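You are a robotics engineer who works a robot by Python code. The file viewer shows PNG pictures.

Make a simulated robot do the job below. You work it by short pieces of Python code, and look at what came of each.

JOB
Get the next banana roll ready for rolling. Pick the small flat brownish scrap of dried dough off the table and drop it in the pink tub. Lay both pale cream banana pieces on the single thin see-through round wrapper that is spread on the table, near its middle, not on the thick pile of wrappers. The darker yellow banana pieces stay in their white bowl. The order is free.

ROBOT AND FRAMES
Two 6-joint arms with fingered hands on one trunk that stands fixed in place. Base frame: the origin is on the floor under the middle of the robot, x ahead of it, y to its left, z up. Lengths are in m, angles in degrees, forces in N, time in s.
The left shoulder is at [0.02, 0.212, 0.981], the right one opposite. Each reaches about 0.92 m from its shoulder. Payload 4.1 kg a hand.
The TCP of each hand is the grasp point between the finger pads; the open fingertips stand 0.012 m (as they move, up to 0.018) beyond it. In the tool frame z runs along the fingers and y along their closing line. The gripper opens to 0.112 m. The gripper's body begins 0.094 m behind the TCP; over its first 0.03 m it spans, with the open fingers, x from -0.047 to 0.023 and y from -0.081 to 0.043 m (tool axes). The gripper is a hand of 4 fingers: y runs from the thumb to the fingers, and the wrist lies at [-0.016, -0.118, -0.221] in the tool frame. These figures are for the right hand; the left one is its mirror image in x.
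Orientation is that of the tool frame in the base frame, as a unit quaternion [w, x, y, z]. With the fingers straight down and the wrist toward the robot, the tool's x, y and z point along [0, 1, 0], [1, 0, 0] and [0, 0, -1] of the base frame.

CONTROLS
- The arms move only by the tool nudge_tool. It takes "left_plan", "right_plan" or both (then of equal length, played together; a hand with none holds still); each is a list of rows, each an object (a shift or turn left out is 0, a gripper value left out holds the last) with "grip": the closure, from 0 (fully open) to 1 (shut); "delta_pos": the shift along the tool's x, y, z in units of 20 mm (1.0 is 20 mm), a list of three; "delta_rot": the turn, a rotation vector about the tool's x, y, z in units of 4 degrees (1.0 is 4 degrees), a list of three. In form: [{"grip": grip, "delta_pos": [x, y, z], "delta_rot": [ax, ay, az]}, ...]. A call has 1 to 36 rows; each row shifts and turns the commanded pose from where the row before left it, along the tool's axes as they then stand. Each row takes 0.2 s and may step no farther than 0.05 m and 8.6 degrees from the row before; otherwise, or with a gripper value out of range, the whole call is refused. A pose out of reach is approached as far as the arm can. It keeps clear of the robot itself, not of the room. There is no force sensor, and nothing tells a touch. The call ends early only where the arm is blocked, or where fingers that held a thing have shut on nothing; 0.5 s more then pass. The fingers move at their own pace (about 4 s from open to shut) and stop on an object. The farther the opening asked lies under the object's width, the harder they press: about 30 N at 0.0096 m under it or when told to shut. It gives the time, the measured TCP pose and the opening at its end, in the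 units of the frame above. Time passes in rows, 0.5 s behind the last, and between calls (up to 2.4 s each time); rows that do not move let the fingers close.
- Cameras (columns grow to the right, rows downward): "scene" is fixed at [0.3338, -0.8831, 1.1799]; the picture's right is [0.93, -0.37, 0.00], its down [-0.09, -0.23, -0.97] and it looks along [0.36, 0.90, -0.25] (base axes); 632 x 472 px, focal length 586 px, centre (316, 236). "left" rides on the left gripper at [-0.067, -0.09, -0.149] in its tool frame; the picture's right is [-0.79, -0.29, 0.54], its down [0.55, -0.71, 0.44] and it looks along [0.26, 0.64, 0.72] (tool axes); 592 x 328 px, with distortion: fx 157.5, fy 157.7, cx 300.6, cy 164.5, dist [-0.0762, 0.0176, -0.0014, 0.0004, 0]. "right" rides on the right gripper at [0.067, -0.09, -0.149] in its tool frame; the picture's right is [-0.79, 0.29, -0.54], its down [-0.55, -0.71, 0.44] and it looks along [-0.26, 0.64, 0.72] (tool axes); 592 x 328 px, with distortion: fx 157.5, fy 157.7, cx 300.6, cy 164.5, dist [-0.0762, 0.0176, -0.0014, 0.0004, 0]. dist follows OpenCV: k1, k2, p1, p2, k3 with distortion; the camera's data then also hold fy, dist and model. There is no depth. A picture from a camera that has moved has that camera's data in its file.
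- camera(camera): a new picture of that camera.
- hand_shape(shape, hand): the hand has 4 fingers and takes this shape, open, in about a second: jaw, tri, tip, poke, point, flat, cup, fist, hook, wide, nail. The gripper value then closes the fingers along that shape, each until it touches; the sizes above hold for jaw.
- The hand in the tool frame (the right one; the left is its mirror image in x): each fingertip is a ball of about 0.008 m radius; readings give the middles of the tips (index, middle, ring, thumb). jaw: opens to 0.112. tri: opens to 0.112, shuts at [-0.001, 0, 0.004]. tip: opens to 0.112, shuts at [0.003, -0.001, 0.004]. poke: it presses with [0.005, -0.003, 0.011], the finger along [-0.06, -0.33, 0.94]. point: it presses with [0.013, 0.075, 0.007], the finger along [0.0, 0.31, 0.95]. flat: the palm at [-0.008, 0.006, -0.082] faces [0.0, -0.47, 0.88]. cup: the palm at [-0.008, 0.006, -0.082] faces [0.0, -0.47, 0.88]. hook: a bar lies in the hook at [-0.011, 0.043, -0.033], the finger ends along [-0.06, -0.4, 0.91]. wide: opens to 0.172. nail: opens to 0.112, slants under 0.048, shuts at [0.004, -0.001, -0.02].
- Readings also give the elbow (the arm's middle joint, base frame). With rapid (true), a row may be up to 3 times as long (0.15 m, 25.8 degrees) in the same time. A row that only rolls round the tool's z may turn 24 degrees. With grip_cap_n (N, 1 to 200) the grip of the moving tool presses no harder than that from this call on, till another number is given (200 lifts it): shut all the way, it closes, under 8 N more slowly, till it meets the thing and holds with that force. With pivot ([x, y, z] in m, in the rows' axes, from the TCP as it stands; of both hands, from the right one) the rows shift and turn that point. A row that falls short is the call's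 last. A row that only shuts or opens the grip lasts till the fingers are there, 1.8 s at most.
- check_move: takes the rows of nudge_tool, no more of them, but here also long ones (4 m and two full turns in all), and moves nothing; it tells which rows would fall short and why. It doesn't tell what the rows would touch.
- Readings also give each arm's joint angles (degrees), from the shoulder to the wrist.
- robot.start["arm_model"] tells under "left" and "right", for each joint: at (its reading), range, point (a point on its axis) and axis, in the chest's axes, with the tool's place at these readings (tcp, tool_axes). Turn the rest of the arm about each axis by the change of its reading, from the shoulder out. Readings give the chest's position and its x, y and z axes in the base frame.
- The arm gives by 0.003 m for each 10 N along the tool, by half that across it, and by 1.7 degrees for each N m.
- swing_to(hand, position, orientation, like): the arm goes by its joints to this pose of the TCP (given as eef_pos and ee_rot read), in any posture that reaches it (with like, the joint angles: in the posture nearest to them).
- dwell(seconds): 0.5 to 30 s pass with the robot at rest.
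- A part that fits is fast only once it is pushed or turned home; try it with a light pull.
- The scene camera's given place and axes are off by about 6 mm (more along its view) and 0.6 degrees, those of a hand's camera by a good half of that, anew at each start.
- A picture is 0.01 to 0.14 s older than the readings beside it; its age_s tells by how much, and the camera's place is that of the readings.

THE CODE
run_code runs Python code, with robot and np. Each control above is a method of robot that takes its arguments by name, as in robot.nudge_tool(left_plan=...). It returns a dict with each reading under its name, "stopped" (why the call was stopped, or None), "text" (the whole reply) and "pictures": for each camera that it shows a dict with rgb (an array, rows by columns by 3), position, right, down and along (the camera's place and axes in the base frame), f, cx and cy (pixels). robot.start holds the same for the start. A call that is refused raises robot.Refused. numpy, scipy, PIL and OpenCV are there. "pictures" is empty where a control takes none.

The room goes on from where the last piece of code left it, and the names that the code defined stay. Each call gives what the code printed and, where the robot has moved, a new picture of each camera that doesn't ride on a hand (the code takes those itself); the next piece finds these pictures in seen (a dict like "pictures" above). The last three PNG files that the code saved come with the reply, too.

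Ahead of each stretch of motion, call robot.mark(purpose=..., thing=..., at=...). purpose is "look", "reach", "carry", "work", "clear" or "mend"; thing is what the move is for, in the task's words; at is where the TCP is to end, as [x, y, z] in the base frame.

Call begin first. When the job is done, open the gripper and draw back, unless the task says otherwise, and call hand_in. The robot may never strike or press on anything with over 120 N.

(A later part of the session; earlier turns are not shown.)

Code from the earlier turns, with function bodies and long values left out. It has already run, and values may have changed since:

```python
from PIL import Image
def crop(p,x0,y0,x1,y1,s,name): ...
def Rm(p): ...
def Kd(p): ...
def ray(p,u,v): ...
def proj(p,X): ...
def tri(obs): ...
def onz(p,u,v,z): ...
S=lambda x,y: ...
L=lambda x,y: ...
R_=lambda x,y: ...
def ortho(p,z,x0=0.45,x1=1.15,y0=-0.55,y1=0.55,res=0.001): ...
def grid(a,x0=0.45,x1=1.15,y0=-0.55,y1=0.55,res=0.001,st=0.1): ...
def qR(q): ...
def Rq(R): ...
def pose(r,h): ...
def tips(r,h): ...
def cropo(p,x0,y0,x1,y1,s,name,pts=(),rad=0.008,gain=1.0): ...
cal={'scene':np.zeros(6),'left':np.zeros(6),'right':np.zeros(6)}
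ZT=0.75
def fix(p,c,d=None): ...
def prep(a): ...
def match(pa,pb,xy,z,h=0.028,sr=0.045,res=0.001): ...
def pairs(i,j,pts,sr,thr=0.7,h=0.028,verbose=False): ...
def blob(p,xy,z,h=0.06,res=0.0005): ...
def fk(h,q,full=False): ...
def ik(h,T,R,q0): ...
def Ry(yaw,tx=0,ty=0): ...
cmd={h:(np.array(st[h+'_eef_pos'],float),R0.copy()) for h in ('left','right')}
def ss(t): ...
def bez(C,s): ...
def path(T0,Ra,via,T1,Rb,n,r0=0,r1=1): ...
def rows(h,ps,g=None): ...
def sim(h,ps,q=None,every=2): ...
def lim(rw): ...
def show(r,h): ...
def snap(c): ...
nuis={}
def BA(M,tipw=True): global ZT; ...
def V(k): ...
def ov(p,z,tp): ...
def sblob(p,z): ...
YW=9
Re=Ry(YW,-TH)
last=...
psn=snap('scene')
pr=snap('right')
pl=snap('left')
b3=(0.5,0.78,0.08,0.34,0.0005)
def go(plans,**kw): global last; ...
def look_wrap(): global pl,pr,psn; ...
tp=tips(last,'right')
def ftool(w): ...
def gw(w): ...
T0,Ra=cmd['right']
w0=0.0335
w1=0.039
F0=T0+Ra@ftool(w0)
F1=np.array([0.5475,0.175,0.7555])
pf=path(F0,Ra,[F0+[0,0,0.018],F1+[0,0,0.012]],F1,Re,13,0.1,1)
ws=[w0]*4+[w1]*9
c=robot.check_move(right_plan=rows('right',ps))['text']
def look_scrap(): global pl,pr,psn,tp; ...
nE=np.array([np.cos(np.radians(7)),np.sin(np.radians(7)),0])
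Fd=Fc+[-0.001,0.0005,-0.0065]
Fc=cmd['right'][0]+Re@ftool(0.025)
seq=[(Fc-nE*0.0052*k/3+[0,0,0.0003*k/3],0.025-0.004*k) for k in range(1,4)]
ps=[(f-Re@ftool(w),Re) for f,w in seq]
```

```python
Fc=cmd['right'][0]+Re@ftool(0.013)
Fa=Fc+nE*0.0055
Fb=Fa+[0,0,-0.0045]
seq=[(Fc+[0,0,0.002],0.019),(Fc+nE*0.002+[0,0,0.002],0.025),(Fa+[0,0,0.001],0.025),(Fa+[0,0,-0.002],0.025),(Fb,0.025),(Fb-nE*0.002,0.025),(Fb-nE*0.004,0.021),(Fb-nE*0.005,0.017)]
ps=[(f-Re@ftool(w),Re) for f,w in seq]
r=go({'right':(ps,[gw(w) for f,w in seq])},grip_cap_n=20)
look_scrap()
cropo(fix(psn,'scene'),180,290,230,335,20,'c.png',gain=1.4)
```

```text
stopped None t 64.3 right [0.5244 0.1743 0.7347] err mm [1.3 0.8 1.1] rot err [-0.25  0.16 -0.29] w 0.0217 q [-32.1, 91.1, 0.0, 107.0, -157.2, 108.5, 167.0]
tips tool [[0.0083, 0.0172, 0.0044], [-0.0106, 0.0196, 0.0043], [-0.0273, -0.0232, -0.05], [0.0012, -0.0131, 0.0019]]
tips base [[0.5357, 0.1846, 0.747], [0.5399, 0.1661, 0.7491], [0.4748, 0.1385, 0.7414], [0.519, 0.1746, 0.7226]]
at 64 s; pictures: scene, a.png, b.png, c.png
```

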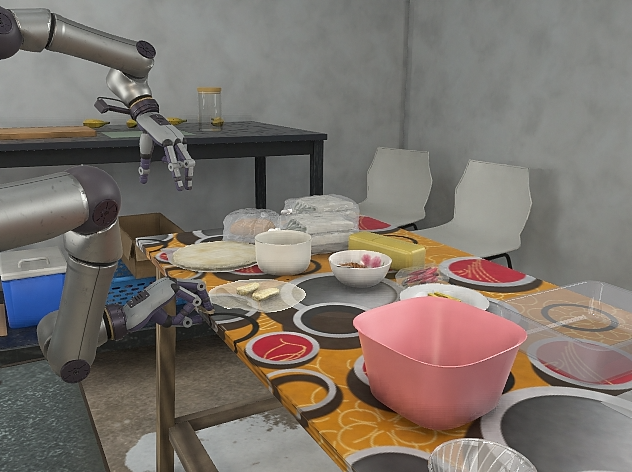

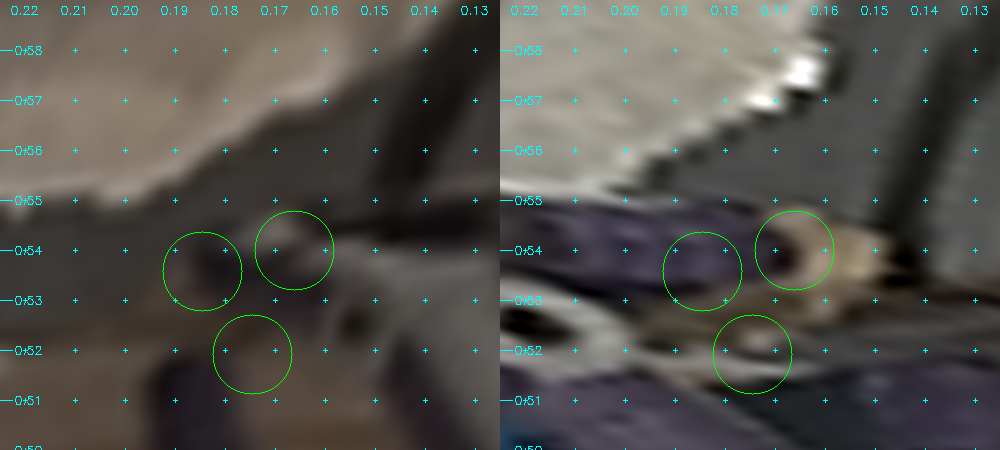

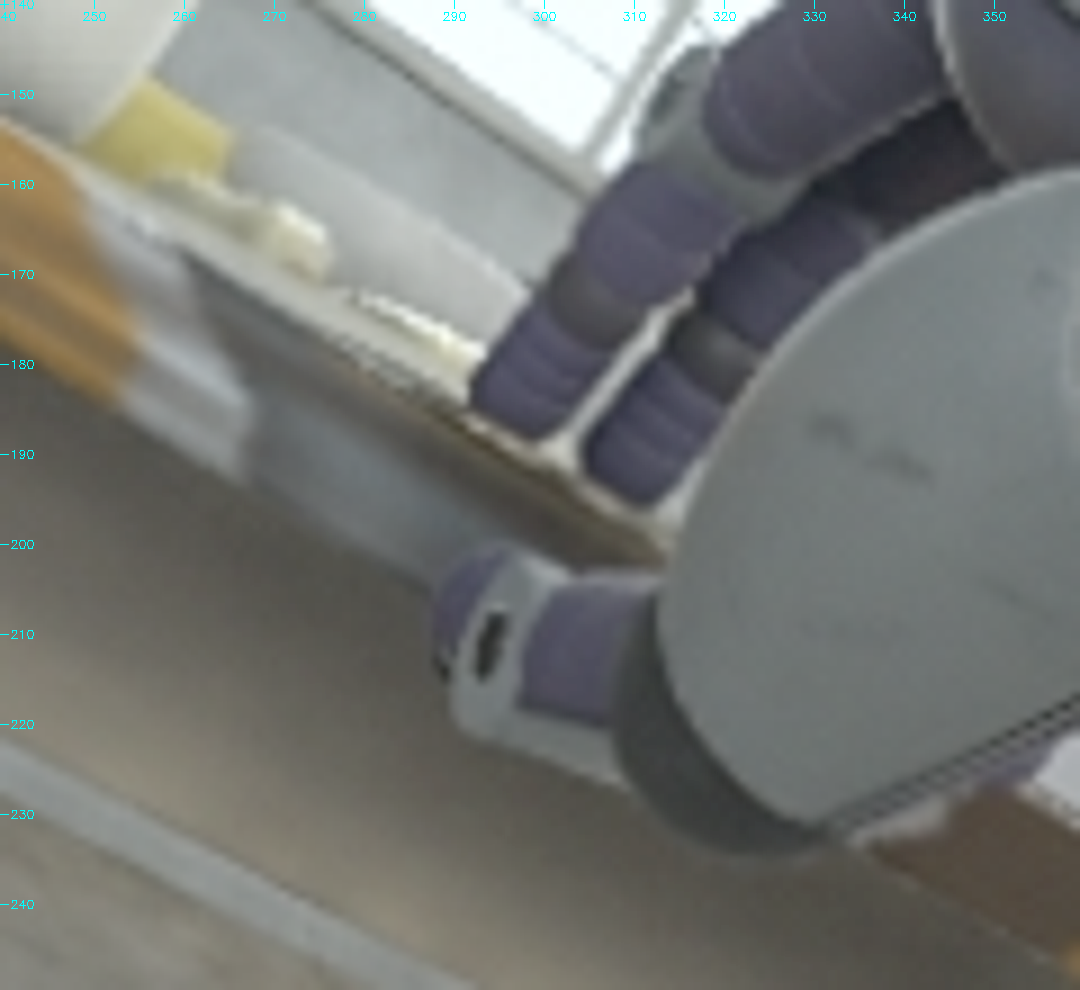

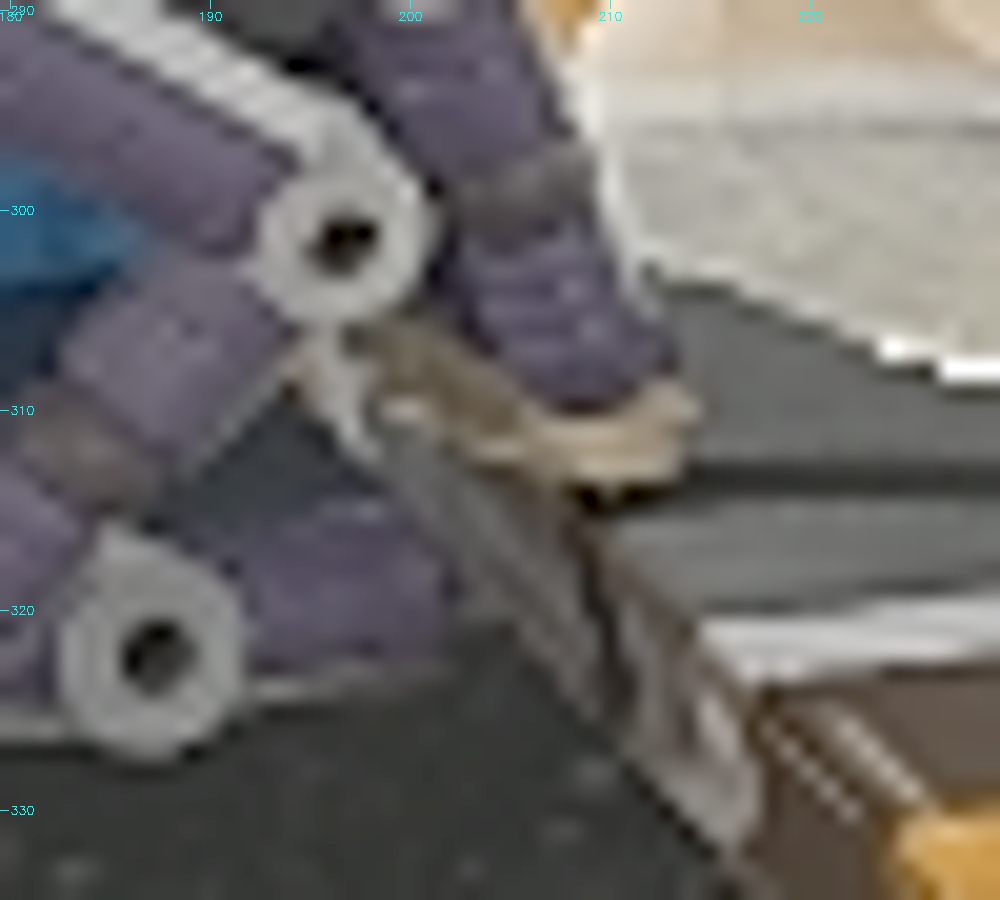

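```python
ft=np.array([-0.001,0.0184,0.0044])
T0,Ra=cmd['right'];Fc=T0+Ra@ft
ps=[]
for k,(b,u) in enumerate([(0.002,0.0),(0.0035,0.001),(0.004,0.002),(0.004,0.003)]):
    R=Ry(YW,-(58+0.75*(k+1)));ps.append((Fc-nE*b+[0,0,u]-R@ft,R))
c=robot.check_move(right_plan=rows('right',ps))['text'];print(c);assert c.startswith('every row')
r=go({'right':(ps,[gw(0.017),1,1,1])},grip_cap_n=12)
look_scrap()
cropo(fix(psn,'scene'),180,290,230,335,20,'c.png',gain=1.4)
```

```text
every row is in reach
right fingertips at the last pose, as now bent (base frame): [[0.531, 0.183, 0.749], [0.535, 0.165, 0.75], [0.47, 0.138, 0.74], [0.516, 0.174, 0.723]]
stopped None t 65.7 right [0.5201 0.1731 0.737 ] err mm [ 0.3 -0.   1.1] rot err [-0.25  0.17 -0.05] w 0.016 q [-31.8, 92.9, 0.0, 106.0, -158.1, 112.2, 167.1]
tips tool [[0.008, 0.0159, 0.0038], [-0.0112, 0.0167, 0.0043], [-0.0266, -0.0229, -0.0539], [0.0016, -0.0102, 0.0009]]
tips base [[0.5297, 0.1827, 0.7491], [0.5335, 0.1639, 0.7496], [0.4668, 0.1376, 0.7428], [0.5158, 0.174, 0.7276]]
at 66 s; pictures: scene, a.png, b.png, c.png
```

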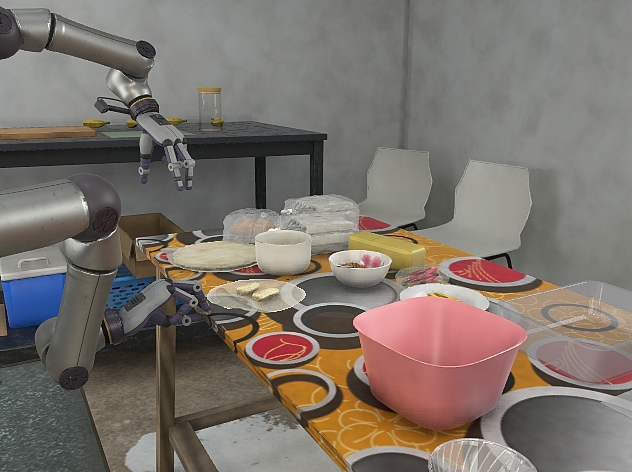

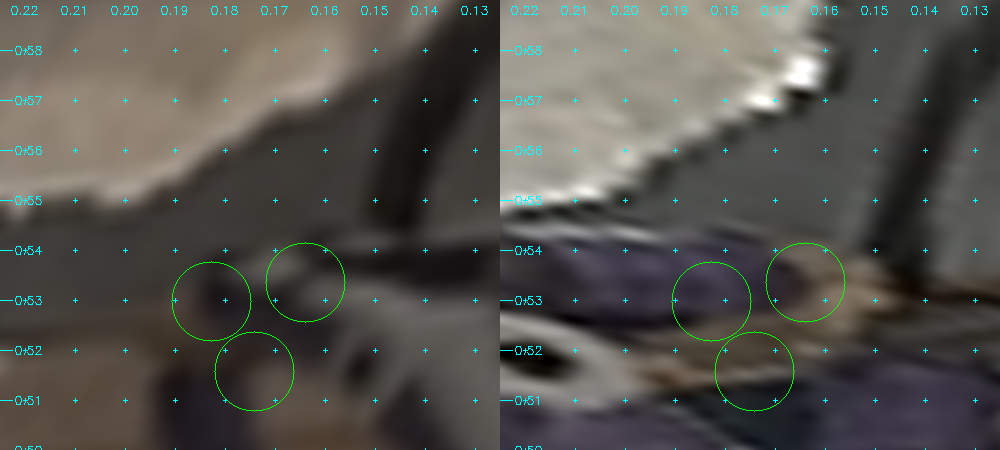

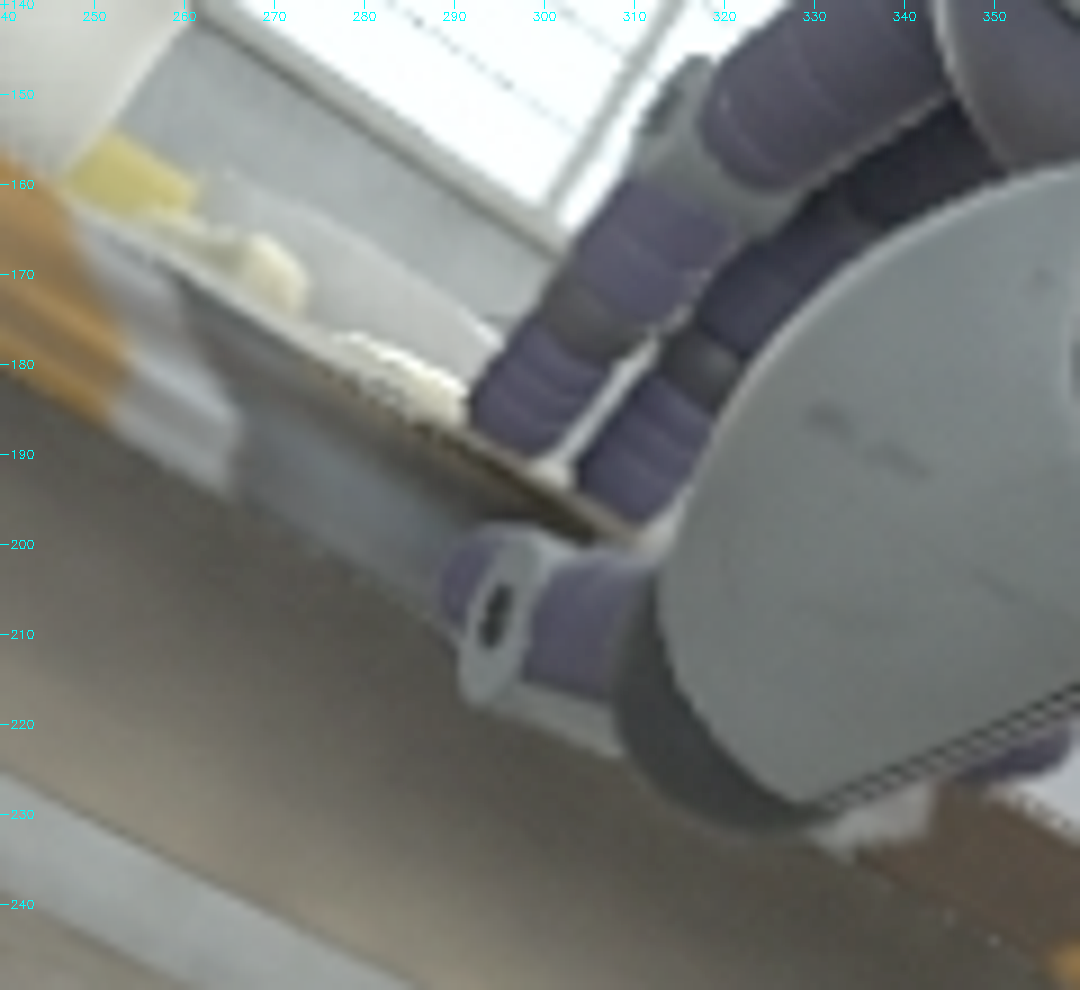

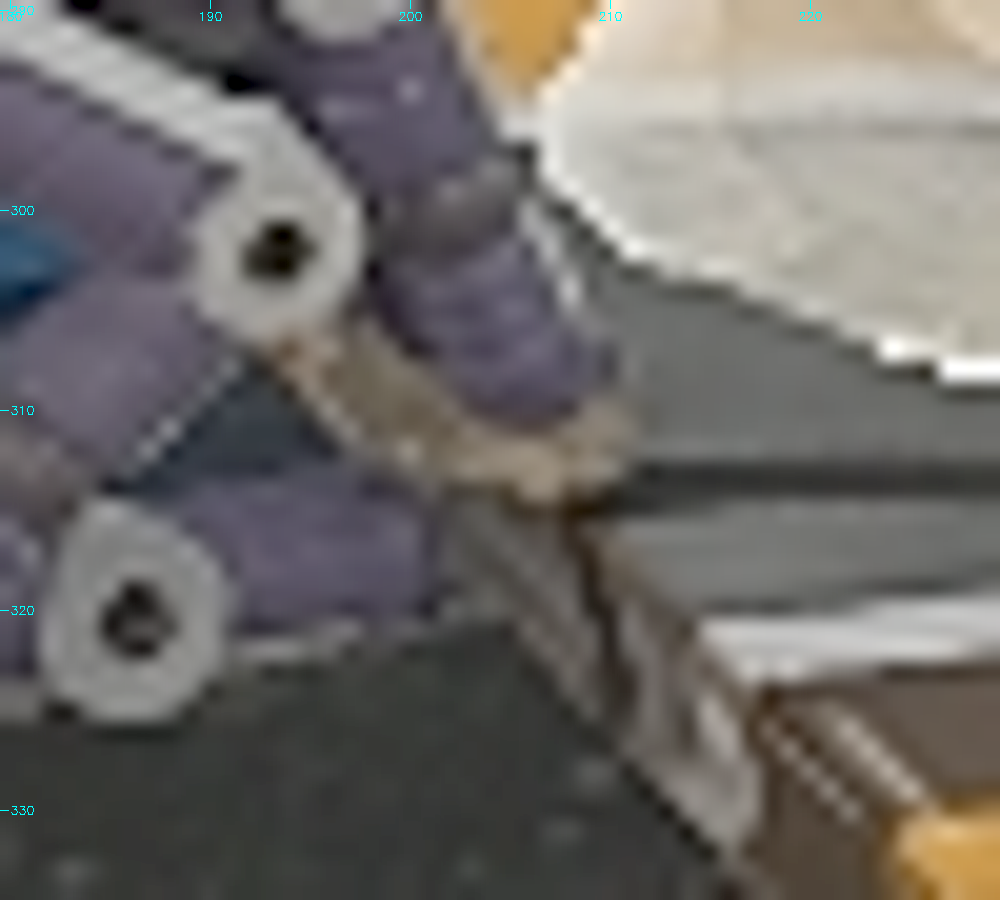

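```python
T0,Ra=cmd['right'];yv=Ra[:,1]
ps=[(T0+yv*0.0018*k,Ra) for k in range(1,6)]
T1=ps[-1][0]
ps+=[(T1+np.array([0,0,0.0015*k]),Ra) for k in range(1,4)]
try: r=go({'right':(ps,1)})
except RuntimeError as e: print(e)
look_scrap()
cropo(fix(psn,'scene'),180,285,230,330,20,'c.png',gain=1.4)
```

```text
stopped None t 69.8 right [0.5241 0.1735 0.7472] err mm [-0.  -0.3 -1. ] rot err [ 0.16  0.3  -0.23] w 0.0 q [-32.0, 90.9, 0.0, 107.1, -157.9, 111.1, 166.8]
tips tool [[0.0075, 0.0068, 0.0041], [-0.0106, 0.0064, 0.0041], [-0.0274, -0.0222, -0.0481], [-0.0007, -0.0074, 0.0034]]
tips base [[0.5297, 0.182, 0.7511], [0.5324, 0.1641, 0.7508], [0.4764, 0.1379, 0.7513], [0.5236, 0.1727, 0.7391]]
at 70 s; pictures: scene, a.png, b.png, c.png
```

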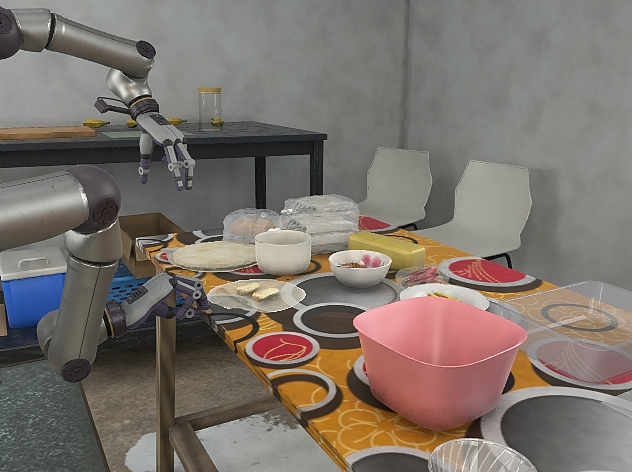

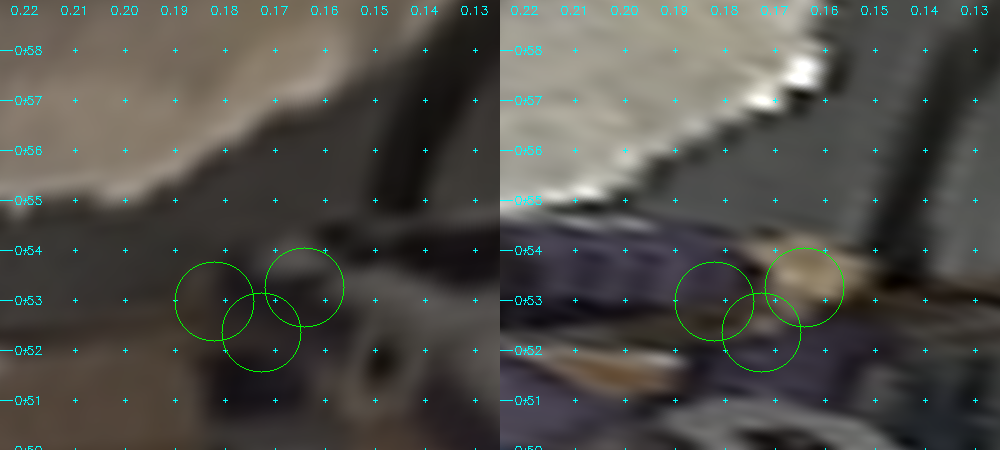

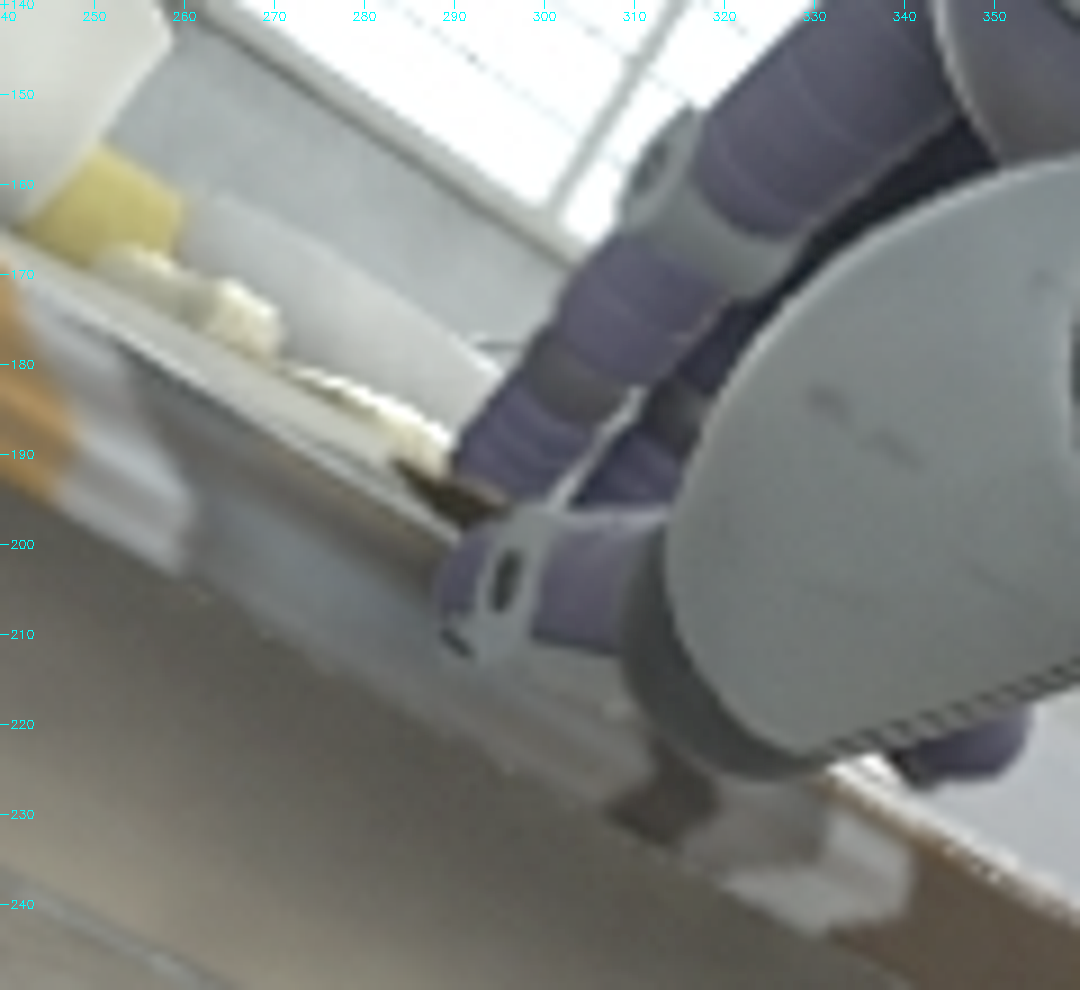

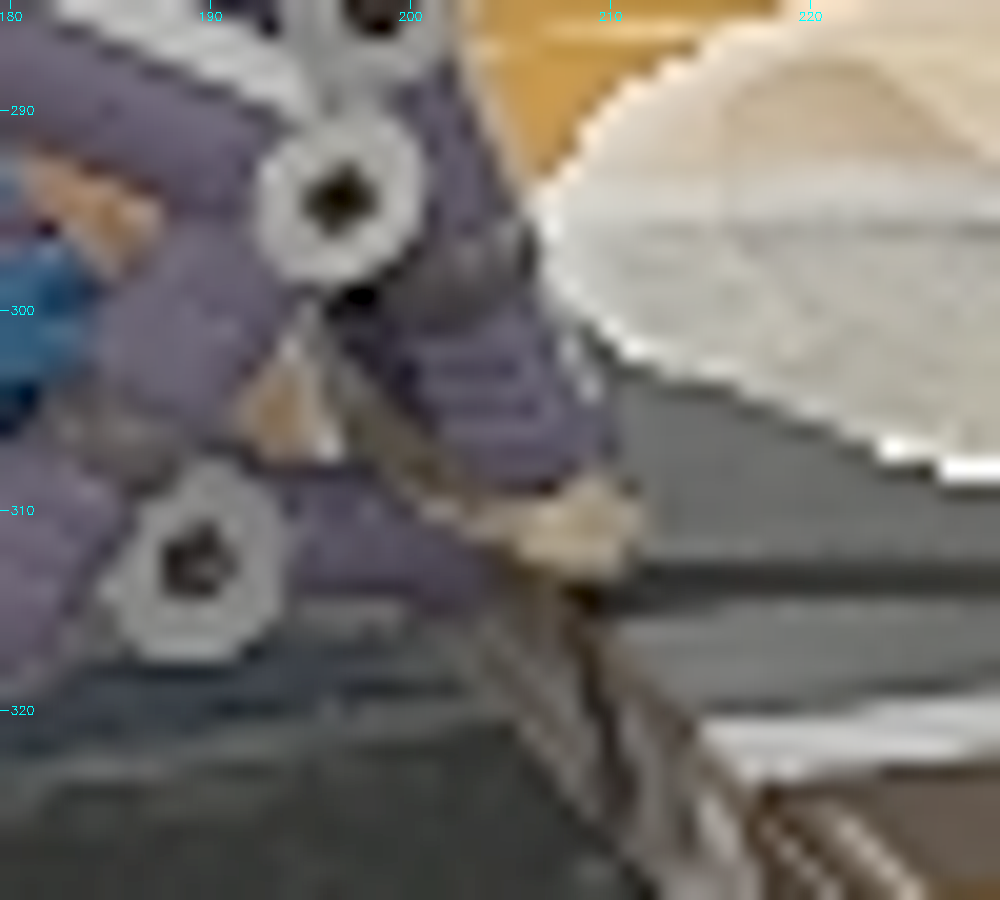

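```python
robot.mark(purpose='carry',thing='scrap of dried dough',at=[0.755,-0.265,0.84])
T0,Ra=cmd['right']
ps=path(T0,Ra,[T0+[-0.001,0,0.025],T0+[0.005,0,0.045]],np.array([0.57,0.12,0.805]),Ry(7,-52),8,0.3,1)
lim(rows('right',ps))
c=robot.check_move(right_plan=rows('right',ps))['text'];print(c);assert c.startswith('every row')
try: r=go({'right':(ps,None)})
except RuntimeError as e: print(e)
look_scrap()
u=proj(fix(psn,'scene'),pose(last,'right')[0])[0].astype(int)
cropo(fix(psn,'scene'),u[0]-30,u[1]-25,u[0]+25,u[1]+25,18,'c.png',gain=1.3)
Image.fromarray(np.hstack([grid(ortho(p,ZT+0.001,*b3),*b3,0.02) for p in (fix(pl,'left'),fix(psn,'scene'))])).save('a.png')
```

```text
max step 0.018717635151590195 2.4148056987548836
every row is in reach
right fingertips at the last pose, as now bent (base frame): [[0.577, 0.128, 0.808], [0.579, 0.11, 0.808], [0.523, 0.087, 0.817], [0.568, 0.12, 0.796]]
stopped None t 71.7 right [0.5708 0.119  0.8057] err mm [ 0.8 -1.   0.7] rot err [-0.29  0.05 -0.11] w 0.0 q [-26.7, 74.6, 0.0, 116.1, -159.7, 97.0, 163.7]
tips tool [[0.0075, 0.0068, 0.0041], [-0.0104, 0.0061, 0.0028], [-0.0279, -0.0243, -0.0633], [-0.0003, -0.0068, 0.0028]]
tips base [[0.5772, 0.1274, 0.8086], [0.578, 0.1094, 0.8088], [0.5098, 0.0833, 0.8252], [0.5689, 0.1185, 0.7986]]
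at 72 s; pictures: scene, b.png, c.png, a.png
```

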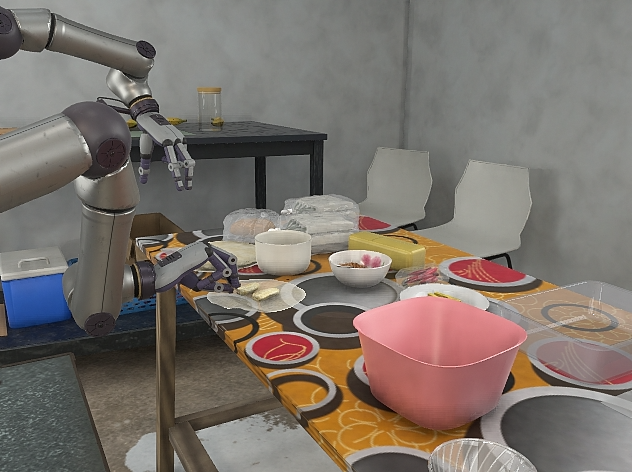

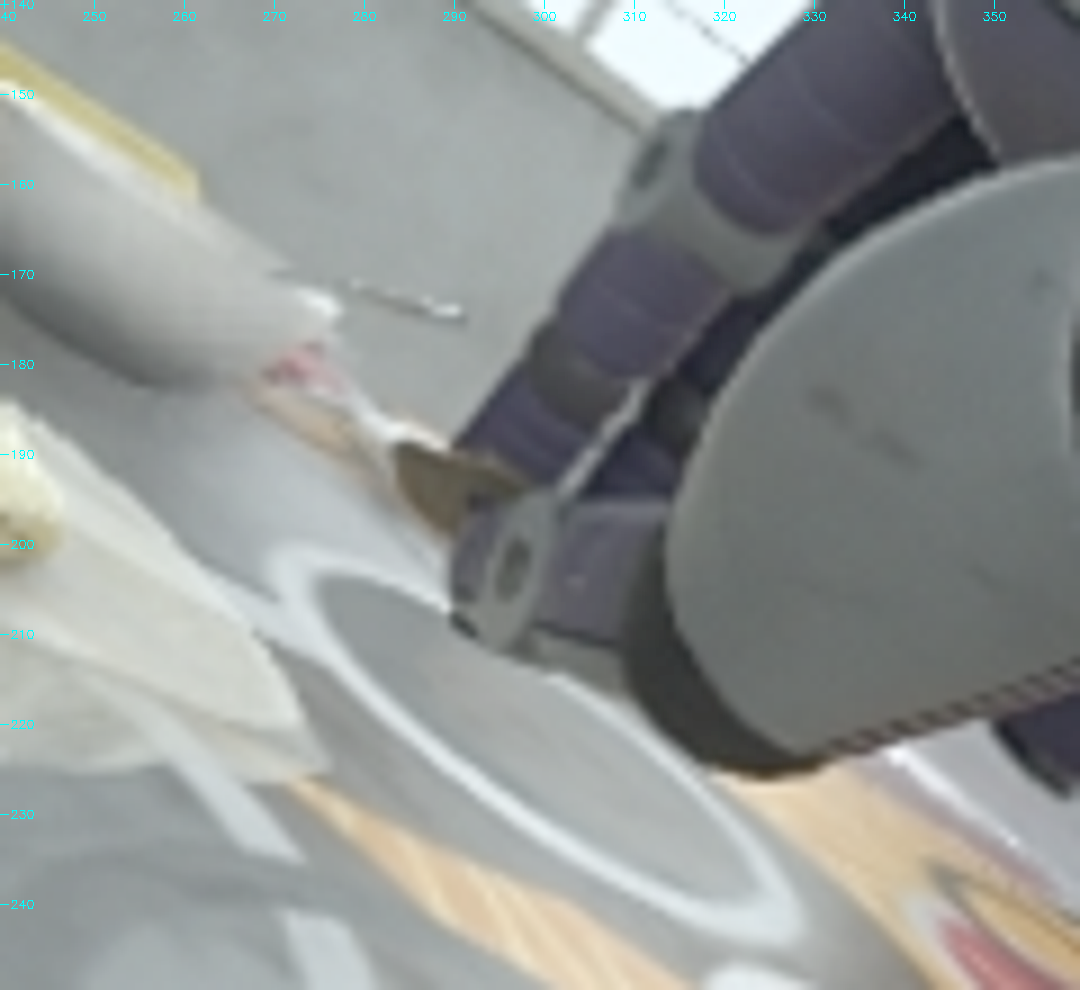

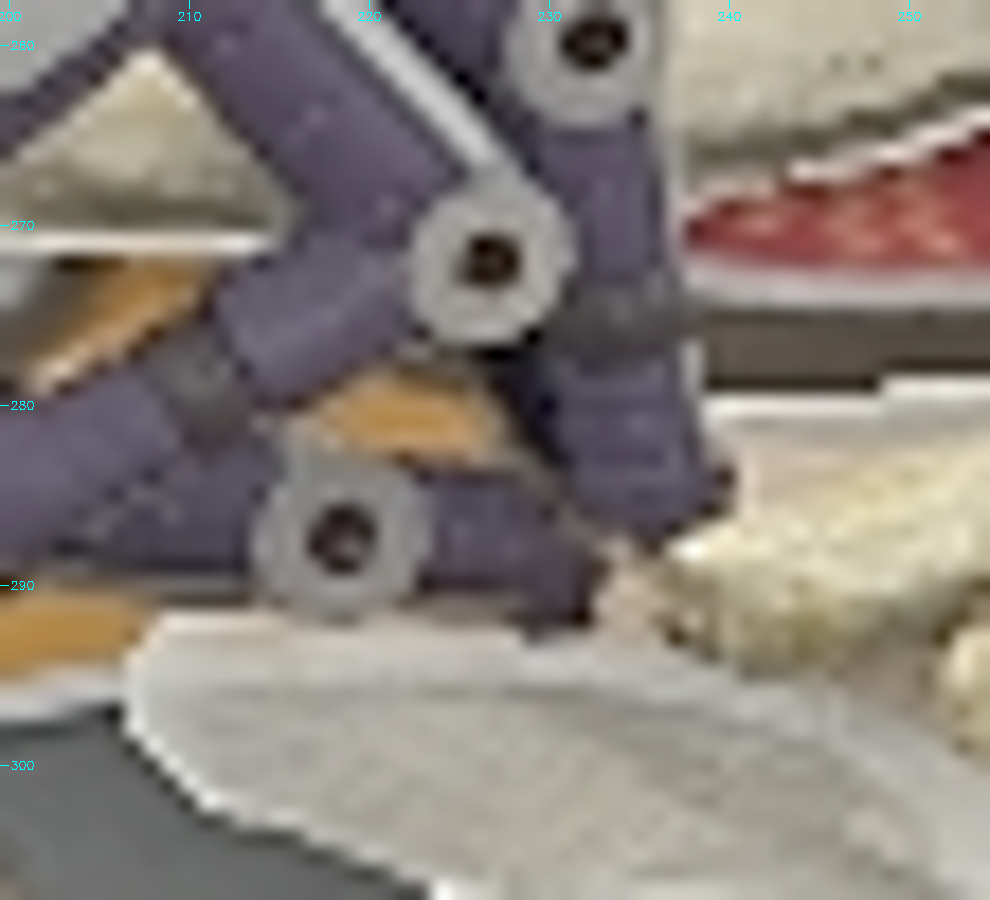

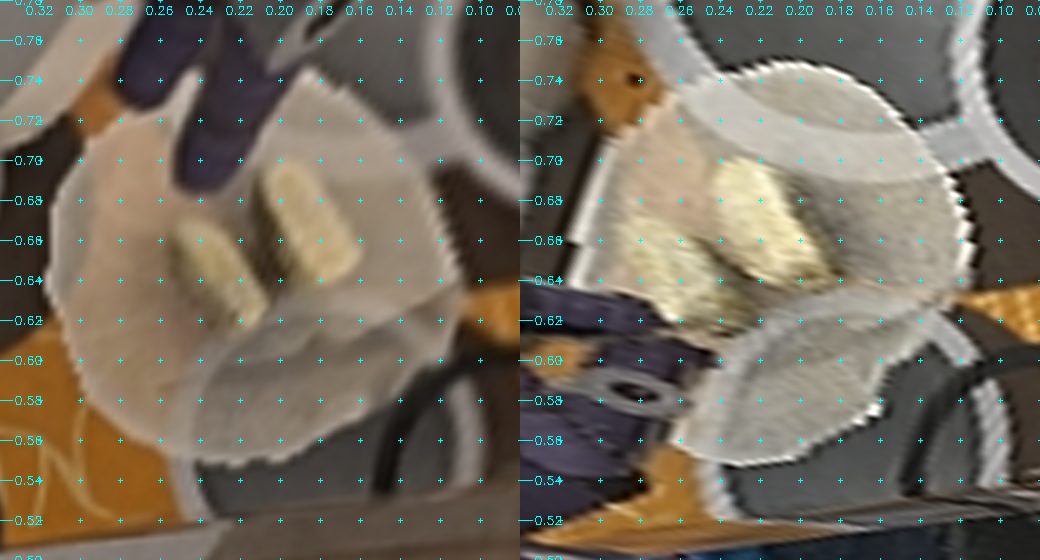

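```python
T0,Ra=cmd['right']
Tt=np.array([0.762,-0.265,0.845])
ps=path(T0,Ra,[(0.62,0.02,0.93),(0.72,-0.19,0.99),(0.755,-0.265,0.96)],Tt,Ry(8,-20),19,0,0.85)
lim(rows('right',ps));sim('right',ps,every=2)
c=robot.check_move(right_plan=rows('right',ps))['text'];print(c);assert c.startswith('every row')
robot.mark(purpose='carry',thing='scrap of dried dough',at=Tt.tolist())
try: r=go({'right':(ps,None)})
except RuntimeError as e: print(e)
psn=snap('scene');pr=snap('right');pl=snap('left')
Image.fromarray(pr['rgb']).resize((1184,656),Image.LANCZOS).save('a.png')
cropo(fix(psn,'scene'),195,260,315,325,10,'b.png')
Image.fromarray(np.hstack([grid(ortho(p,ZT+0.001,*b3),*b3,0.02) for p in (fix(pl,'left'),fix(psn,'scene'))])).save('c.png')
```

```text
max step 0.04188977065904289 2.9615120050126973
0 [0.571 0.117 0.808] [ -27.   74.    0.  117. -159.   96.  164.] 0.0 elbow [ 0.35 -0.08  1.1 ]
2 [0.581 0.097 0.83 ] [ -25.   68.    0.  119. -160.   91.  162.] 0.0 elbow [ 0.35 -0.11  1.13]
4 [0.601 0.058 0.864] [ -21.   58.    0.  121. -163.   80.  160.] 0.0 elbow [ 0.33 -0.16  1.18]
6 [0.628 0.002 0.9  ] [ -16.   48.    0.  120. -164.   63.  155.] 0.0207 elbow [ 0.31 -0.21  1.22]
8 [ 0.661 -0.067  0.929] [  -9.   40.    0.  113. -164.   43.  150.] 0.0426 elbow [ 0.29 -0.26  1.24]
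10 [ 0.696 -0.14   0.947] [  -2.   37.    0.  102. -164.   23.  145.] 0.0501 elbow [ 0.28 -0.3   1.24]
12 [ 0.73  -0.209  0.942] [   5.   40.    0.   89. -164.    7.  140.] 0.0539 elbow [ 0.29 -0.32  1.22]
14 [ 0.753 -0.254  0.903] [  10.   46.    0.   79. -164.   -0.  137.] 0.0703 elbow [ 0.31 -0.34  1.18]
16 [ 0.761 -0.264  0.861] [  11.   50.    0.   76. -164.    1.  136.] 0.0967 elbow [ 0.32 -0.34  1.16]
18 [ 0.762 -0.265  0.845] [  11.   52.    0.   76. -164.    2.  136.] 0.1074 elbow [ 0.33 -0.34  1.15]
right hand would fall short: row 7, 9, 12, 14, 16, 19 (row 7: joint 4 at its end (1 is at the shoulder); short by 0.011 m and 1.0 degrees; no clear posture reaches the last pose from here; it does with the tool turned by [-2.0, 15.0, 0.0] degrees about the base axes)
right fingertips at the last pose, as now bent (base frame): [[0.77, -0.256, 0.844], [0.772, -0.274, 0.844], [0.724, -0.298, 0.896], [0.758, -0.265, 0.84]]
Traceback (most recent call last):
  File "code42", line 5, in <module>
    c=robot.check_move(right_plan=rows('right',ps))['text'];print(c);assert c.startswith('every row')
                                                                            ~~~~~~~~~~~~^^^^^^^^^^^^^
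AssertionError
at 72 s; pictures: scene
```

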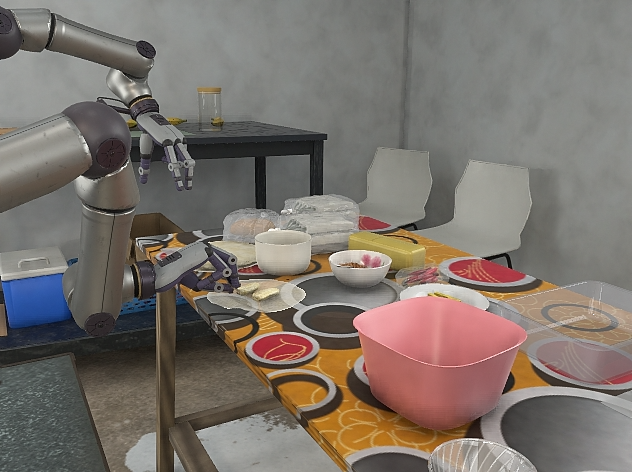

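```python
ps=path(T0,Ra,[(0.62,0.02,0.93),(0.72,-0.19,0.99),(0.755,-0.265,0.96)],Tt,Ry(-22,-16),19,0,0.8)
lim(rows('right',ps));sim('right',ps,every=2)
c=robot.check_move(right_plan=rows('right',ps))['text'];print(c);assert c.startswith('every row')
robot.mark(purpose='carry',thing='scrap of dried dough',at=Tt.tolist())
try: r=go({'right':(ps,None)})
except RuntimeError as e: print(e)
psn=snap('scene');pr=snap('right');pl=snap('left')
Image.fromarray(pr['rgb']).resize((1184,656),Image.LANCZOS).save('a.png')
cropo(fix(psn,'scene'),195,260,315,325,10,'b.png')
Image.fromarray(np.hstack([grid(ortho(p,ZT+0.001,*b3),*b3,0.02) for p in (fix(pl,'left'),fix(psn,'scene'))])).save('c.png')
```

```text
max step 0.04188977065904289 4.524669985418861
0 [0.571 0.117 0.808] [ -27.   74.    0.  117. -158.   96.  164.] 0.0 elbow [ 0.35 -0.08  1.1 ]
2 [0.581 0.097 0.83 ] [ -27.   68.    0.  119. -155.   91.  164.] 0.0 elbow [ 0.34 -0.1   1.14]
4 [0.601 0.058 0.864] [ -26.   59.    0.  121. -151.   80.  161.] 0.0 elbow [ 0.33 -0.13  1.18]
6 [0.628 0.002 0.9  ] [ -22.   50.    0.  119. -145.   67.  155.] 0.0 elbow [ 0.3  -0.18  1.22]
8 [ 0.661 -0.067  0.929] [ -18.   43.    0.  113. -136.   53.  144.] 0.0 elbow [ 0.29 -0.22  1.24]
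10 [ 0.696 -0.14   0.947] [ -13.   41.    0.  104. -123.   43.  129.] 0.0 elbow [ 0.28 -0.24  1.24]
12 [ 0.73  -0.209  0.942] [  -8.   43.    0.   94. -110.   37.  114.] 0.0 elbow [ 0.3  -0.26  1.23]
14 [ 0.753 -0.254  0.903] [  -2.   48.    0.   87. -109.   33.  110.] 0.0 elbow [ 0.32 -0.28  1.2 ]
16 [ 0.761 -0.264  0.861] [   1.   52.    0.   86. -117.   32.  116.] 0.0 elbow [ 0.33 -0.29  1.17]
18 [ 0.762 -0.265  0.845] [   2.   53.    0.   86. -120.   32.  119.] 0.0 elbow [ 0.34 -0.29  1.16]
every row is in reach
right fingertips at the last pose, as now bent (base frame): [[0.773, -0.261, 0.843], [0.766, -0.277, 0.844], [0.715, -0.275, 0.899], [0.758, -0.262, 0.84]]
stopped None t 75.9 right [ 0.7636 -0.2644  0.8433] err mm [ 1.6  0.6 -1.7] rot err [-0.06  0.02 -0.28] w 0.0 q [1.9, 53.4, 0.0, 85.1, -119.4, 32.0, 118.2]
tips tool [[0.0075, 0.0068, 0.0041], [-0.0104, 0.0061, 0.0028], [-0.0279, -0.0243, -0.0633], [-0.0003, -0.0068, 0.0028]]
tips base [[0.7735, -0.2603, 0.8412], [0.7659, -0.2765, 0.8423], [0.7153, -0.2751, 0.8974], [0.7581, -0.2626, 0.8387]]
at 76 s; pictures: scene, a.png, b.png, c.png
```

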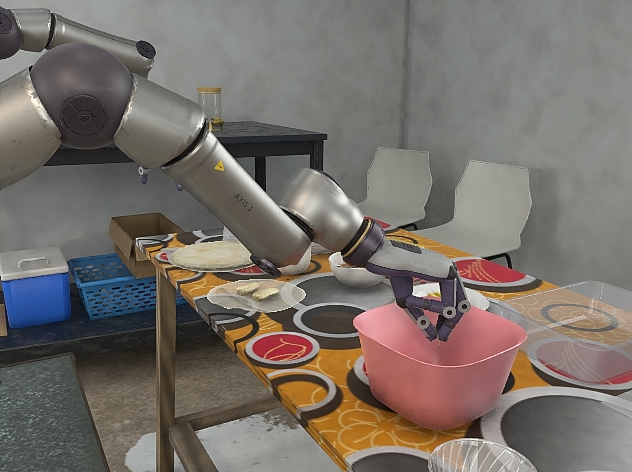

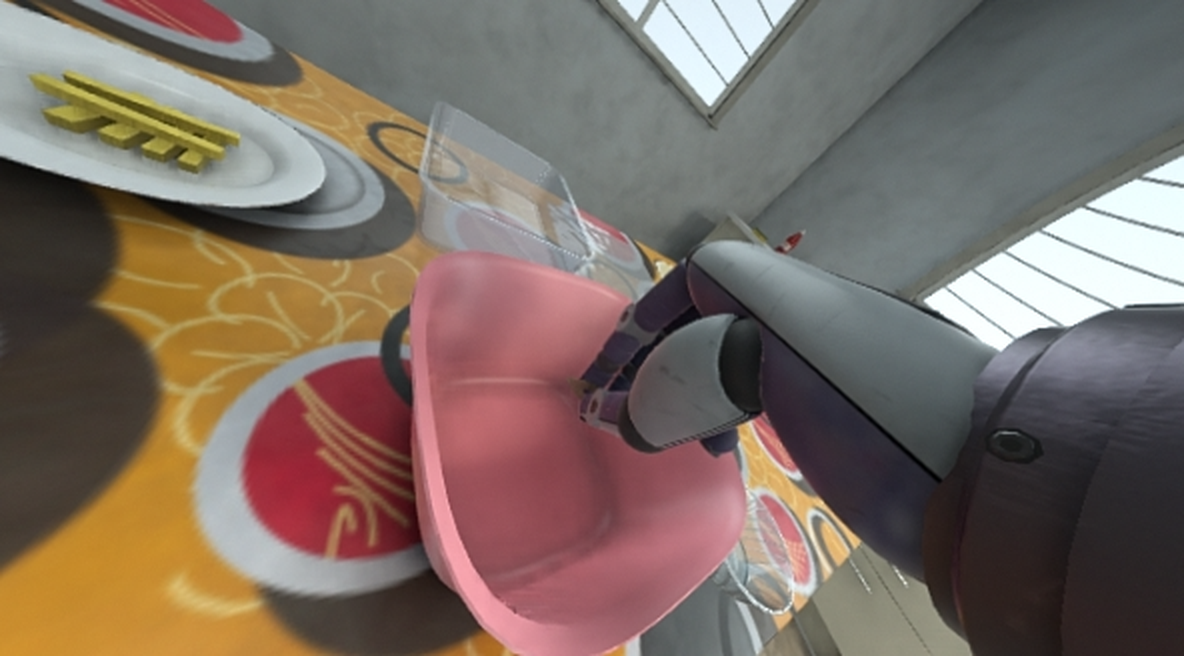

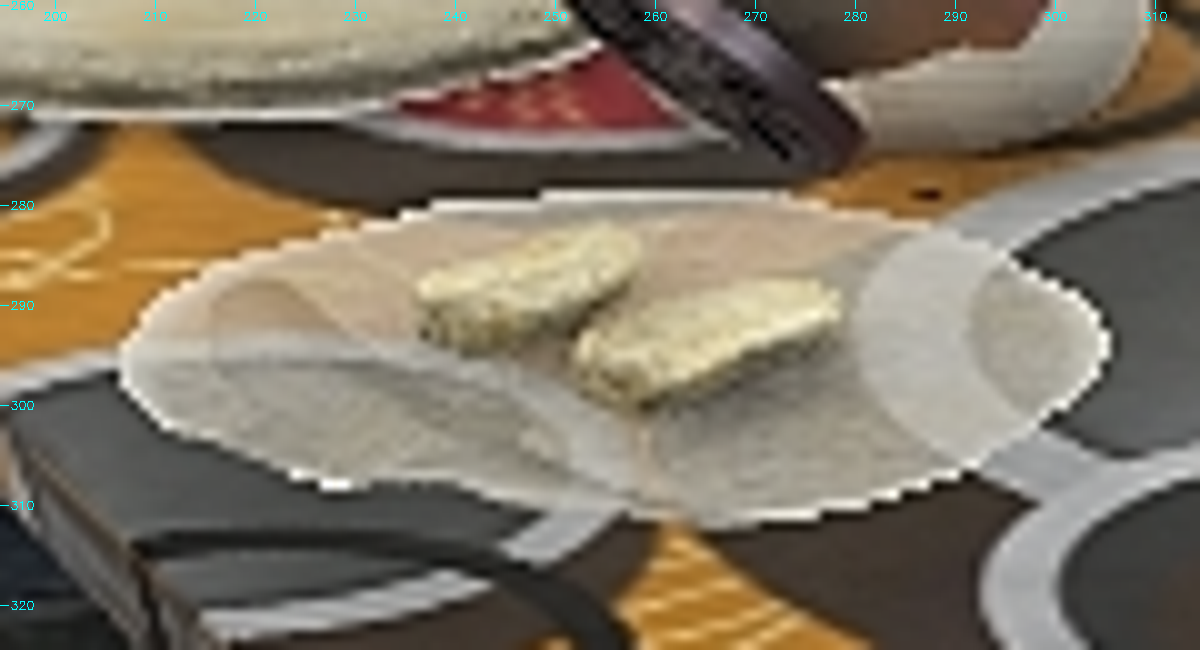

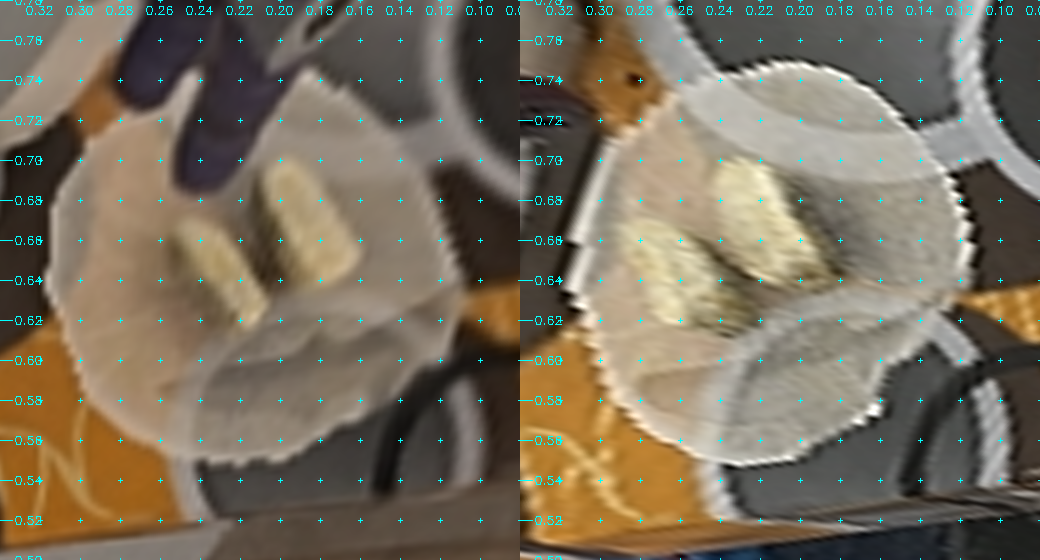

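```python
robot.mark(purpose='clear',thing='scrap of dried dough',at=Tt.tolist())
r=go({'right':([cmd['right']],[0.6])})
psn=snap('scene');pr=snap('right')
cropo(fix(pr,'right'),190,110,390,328,5,'a.png',gain=1.2)
# height of the wave: wrapper rim seen from both sides
for z in (0.003,0.006,0.009):
    pass
b4=(0.54,0.66,0.09,0.25,0.0005)
Image.fromarray(np.vstack([np.hstack([grid(ortho(p,ZT+z,*b4),*b4,0.02) for z in (0.002,0.005,0.008,0.011)]) for p in (fix(pl,'left',cal['left']+nuis[8]),fix(psn,'scene'))])).save('b.png')
```

```text
stopped None t 77.5 right [ 0.7636 -0.2642  0.8437] err mm [ 1.6  0.8 -1.3] rot err [-0.03  0.17 -0.25] w 0.0448 q [1.8, 53.4, 0.0, 85.1, -119.3, 31.9, 118.2]
tips tool [[0.0092, 0.0301, 0.0038], [-0.0111, 0.0307, 0.0038], [-0.027, -0.0211, -0.046], [-0.0001, -0.0313, 0.003]]
tips base [[0.7949, -0.2667, 0.8484], [0.7879, -0.2858, 0.8485], [0.7229, -0.2771, 0.882], [0.7364, -0.2535, 0.8322]]
at 78 s; pictures: scene, a.png, b.png
```

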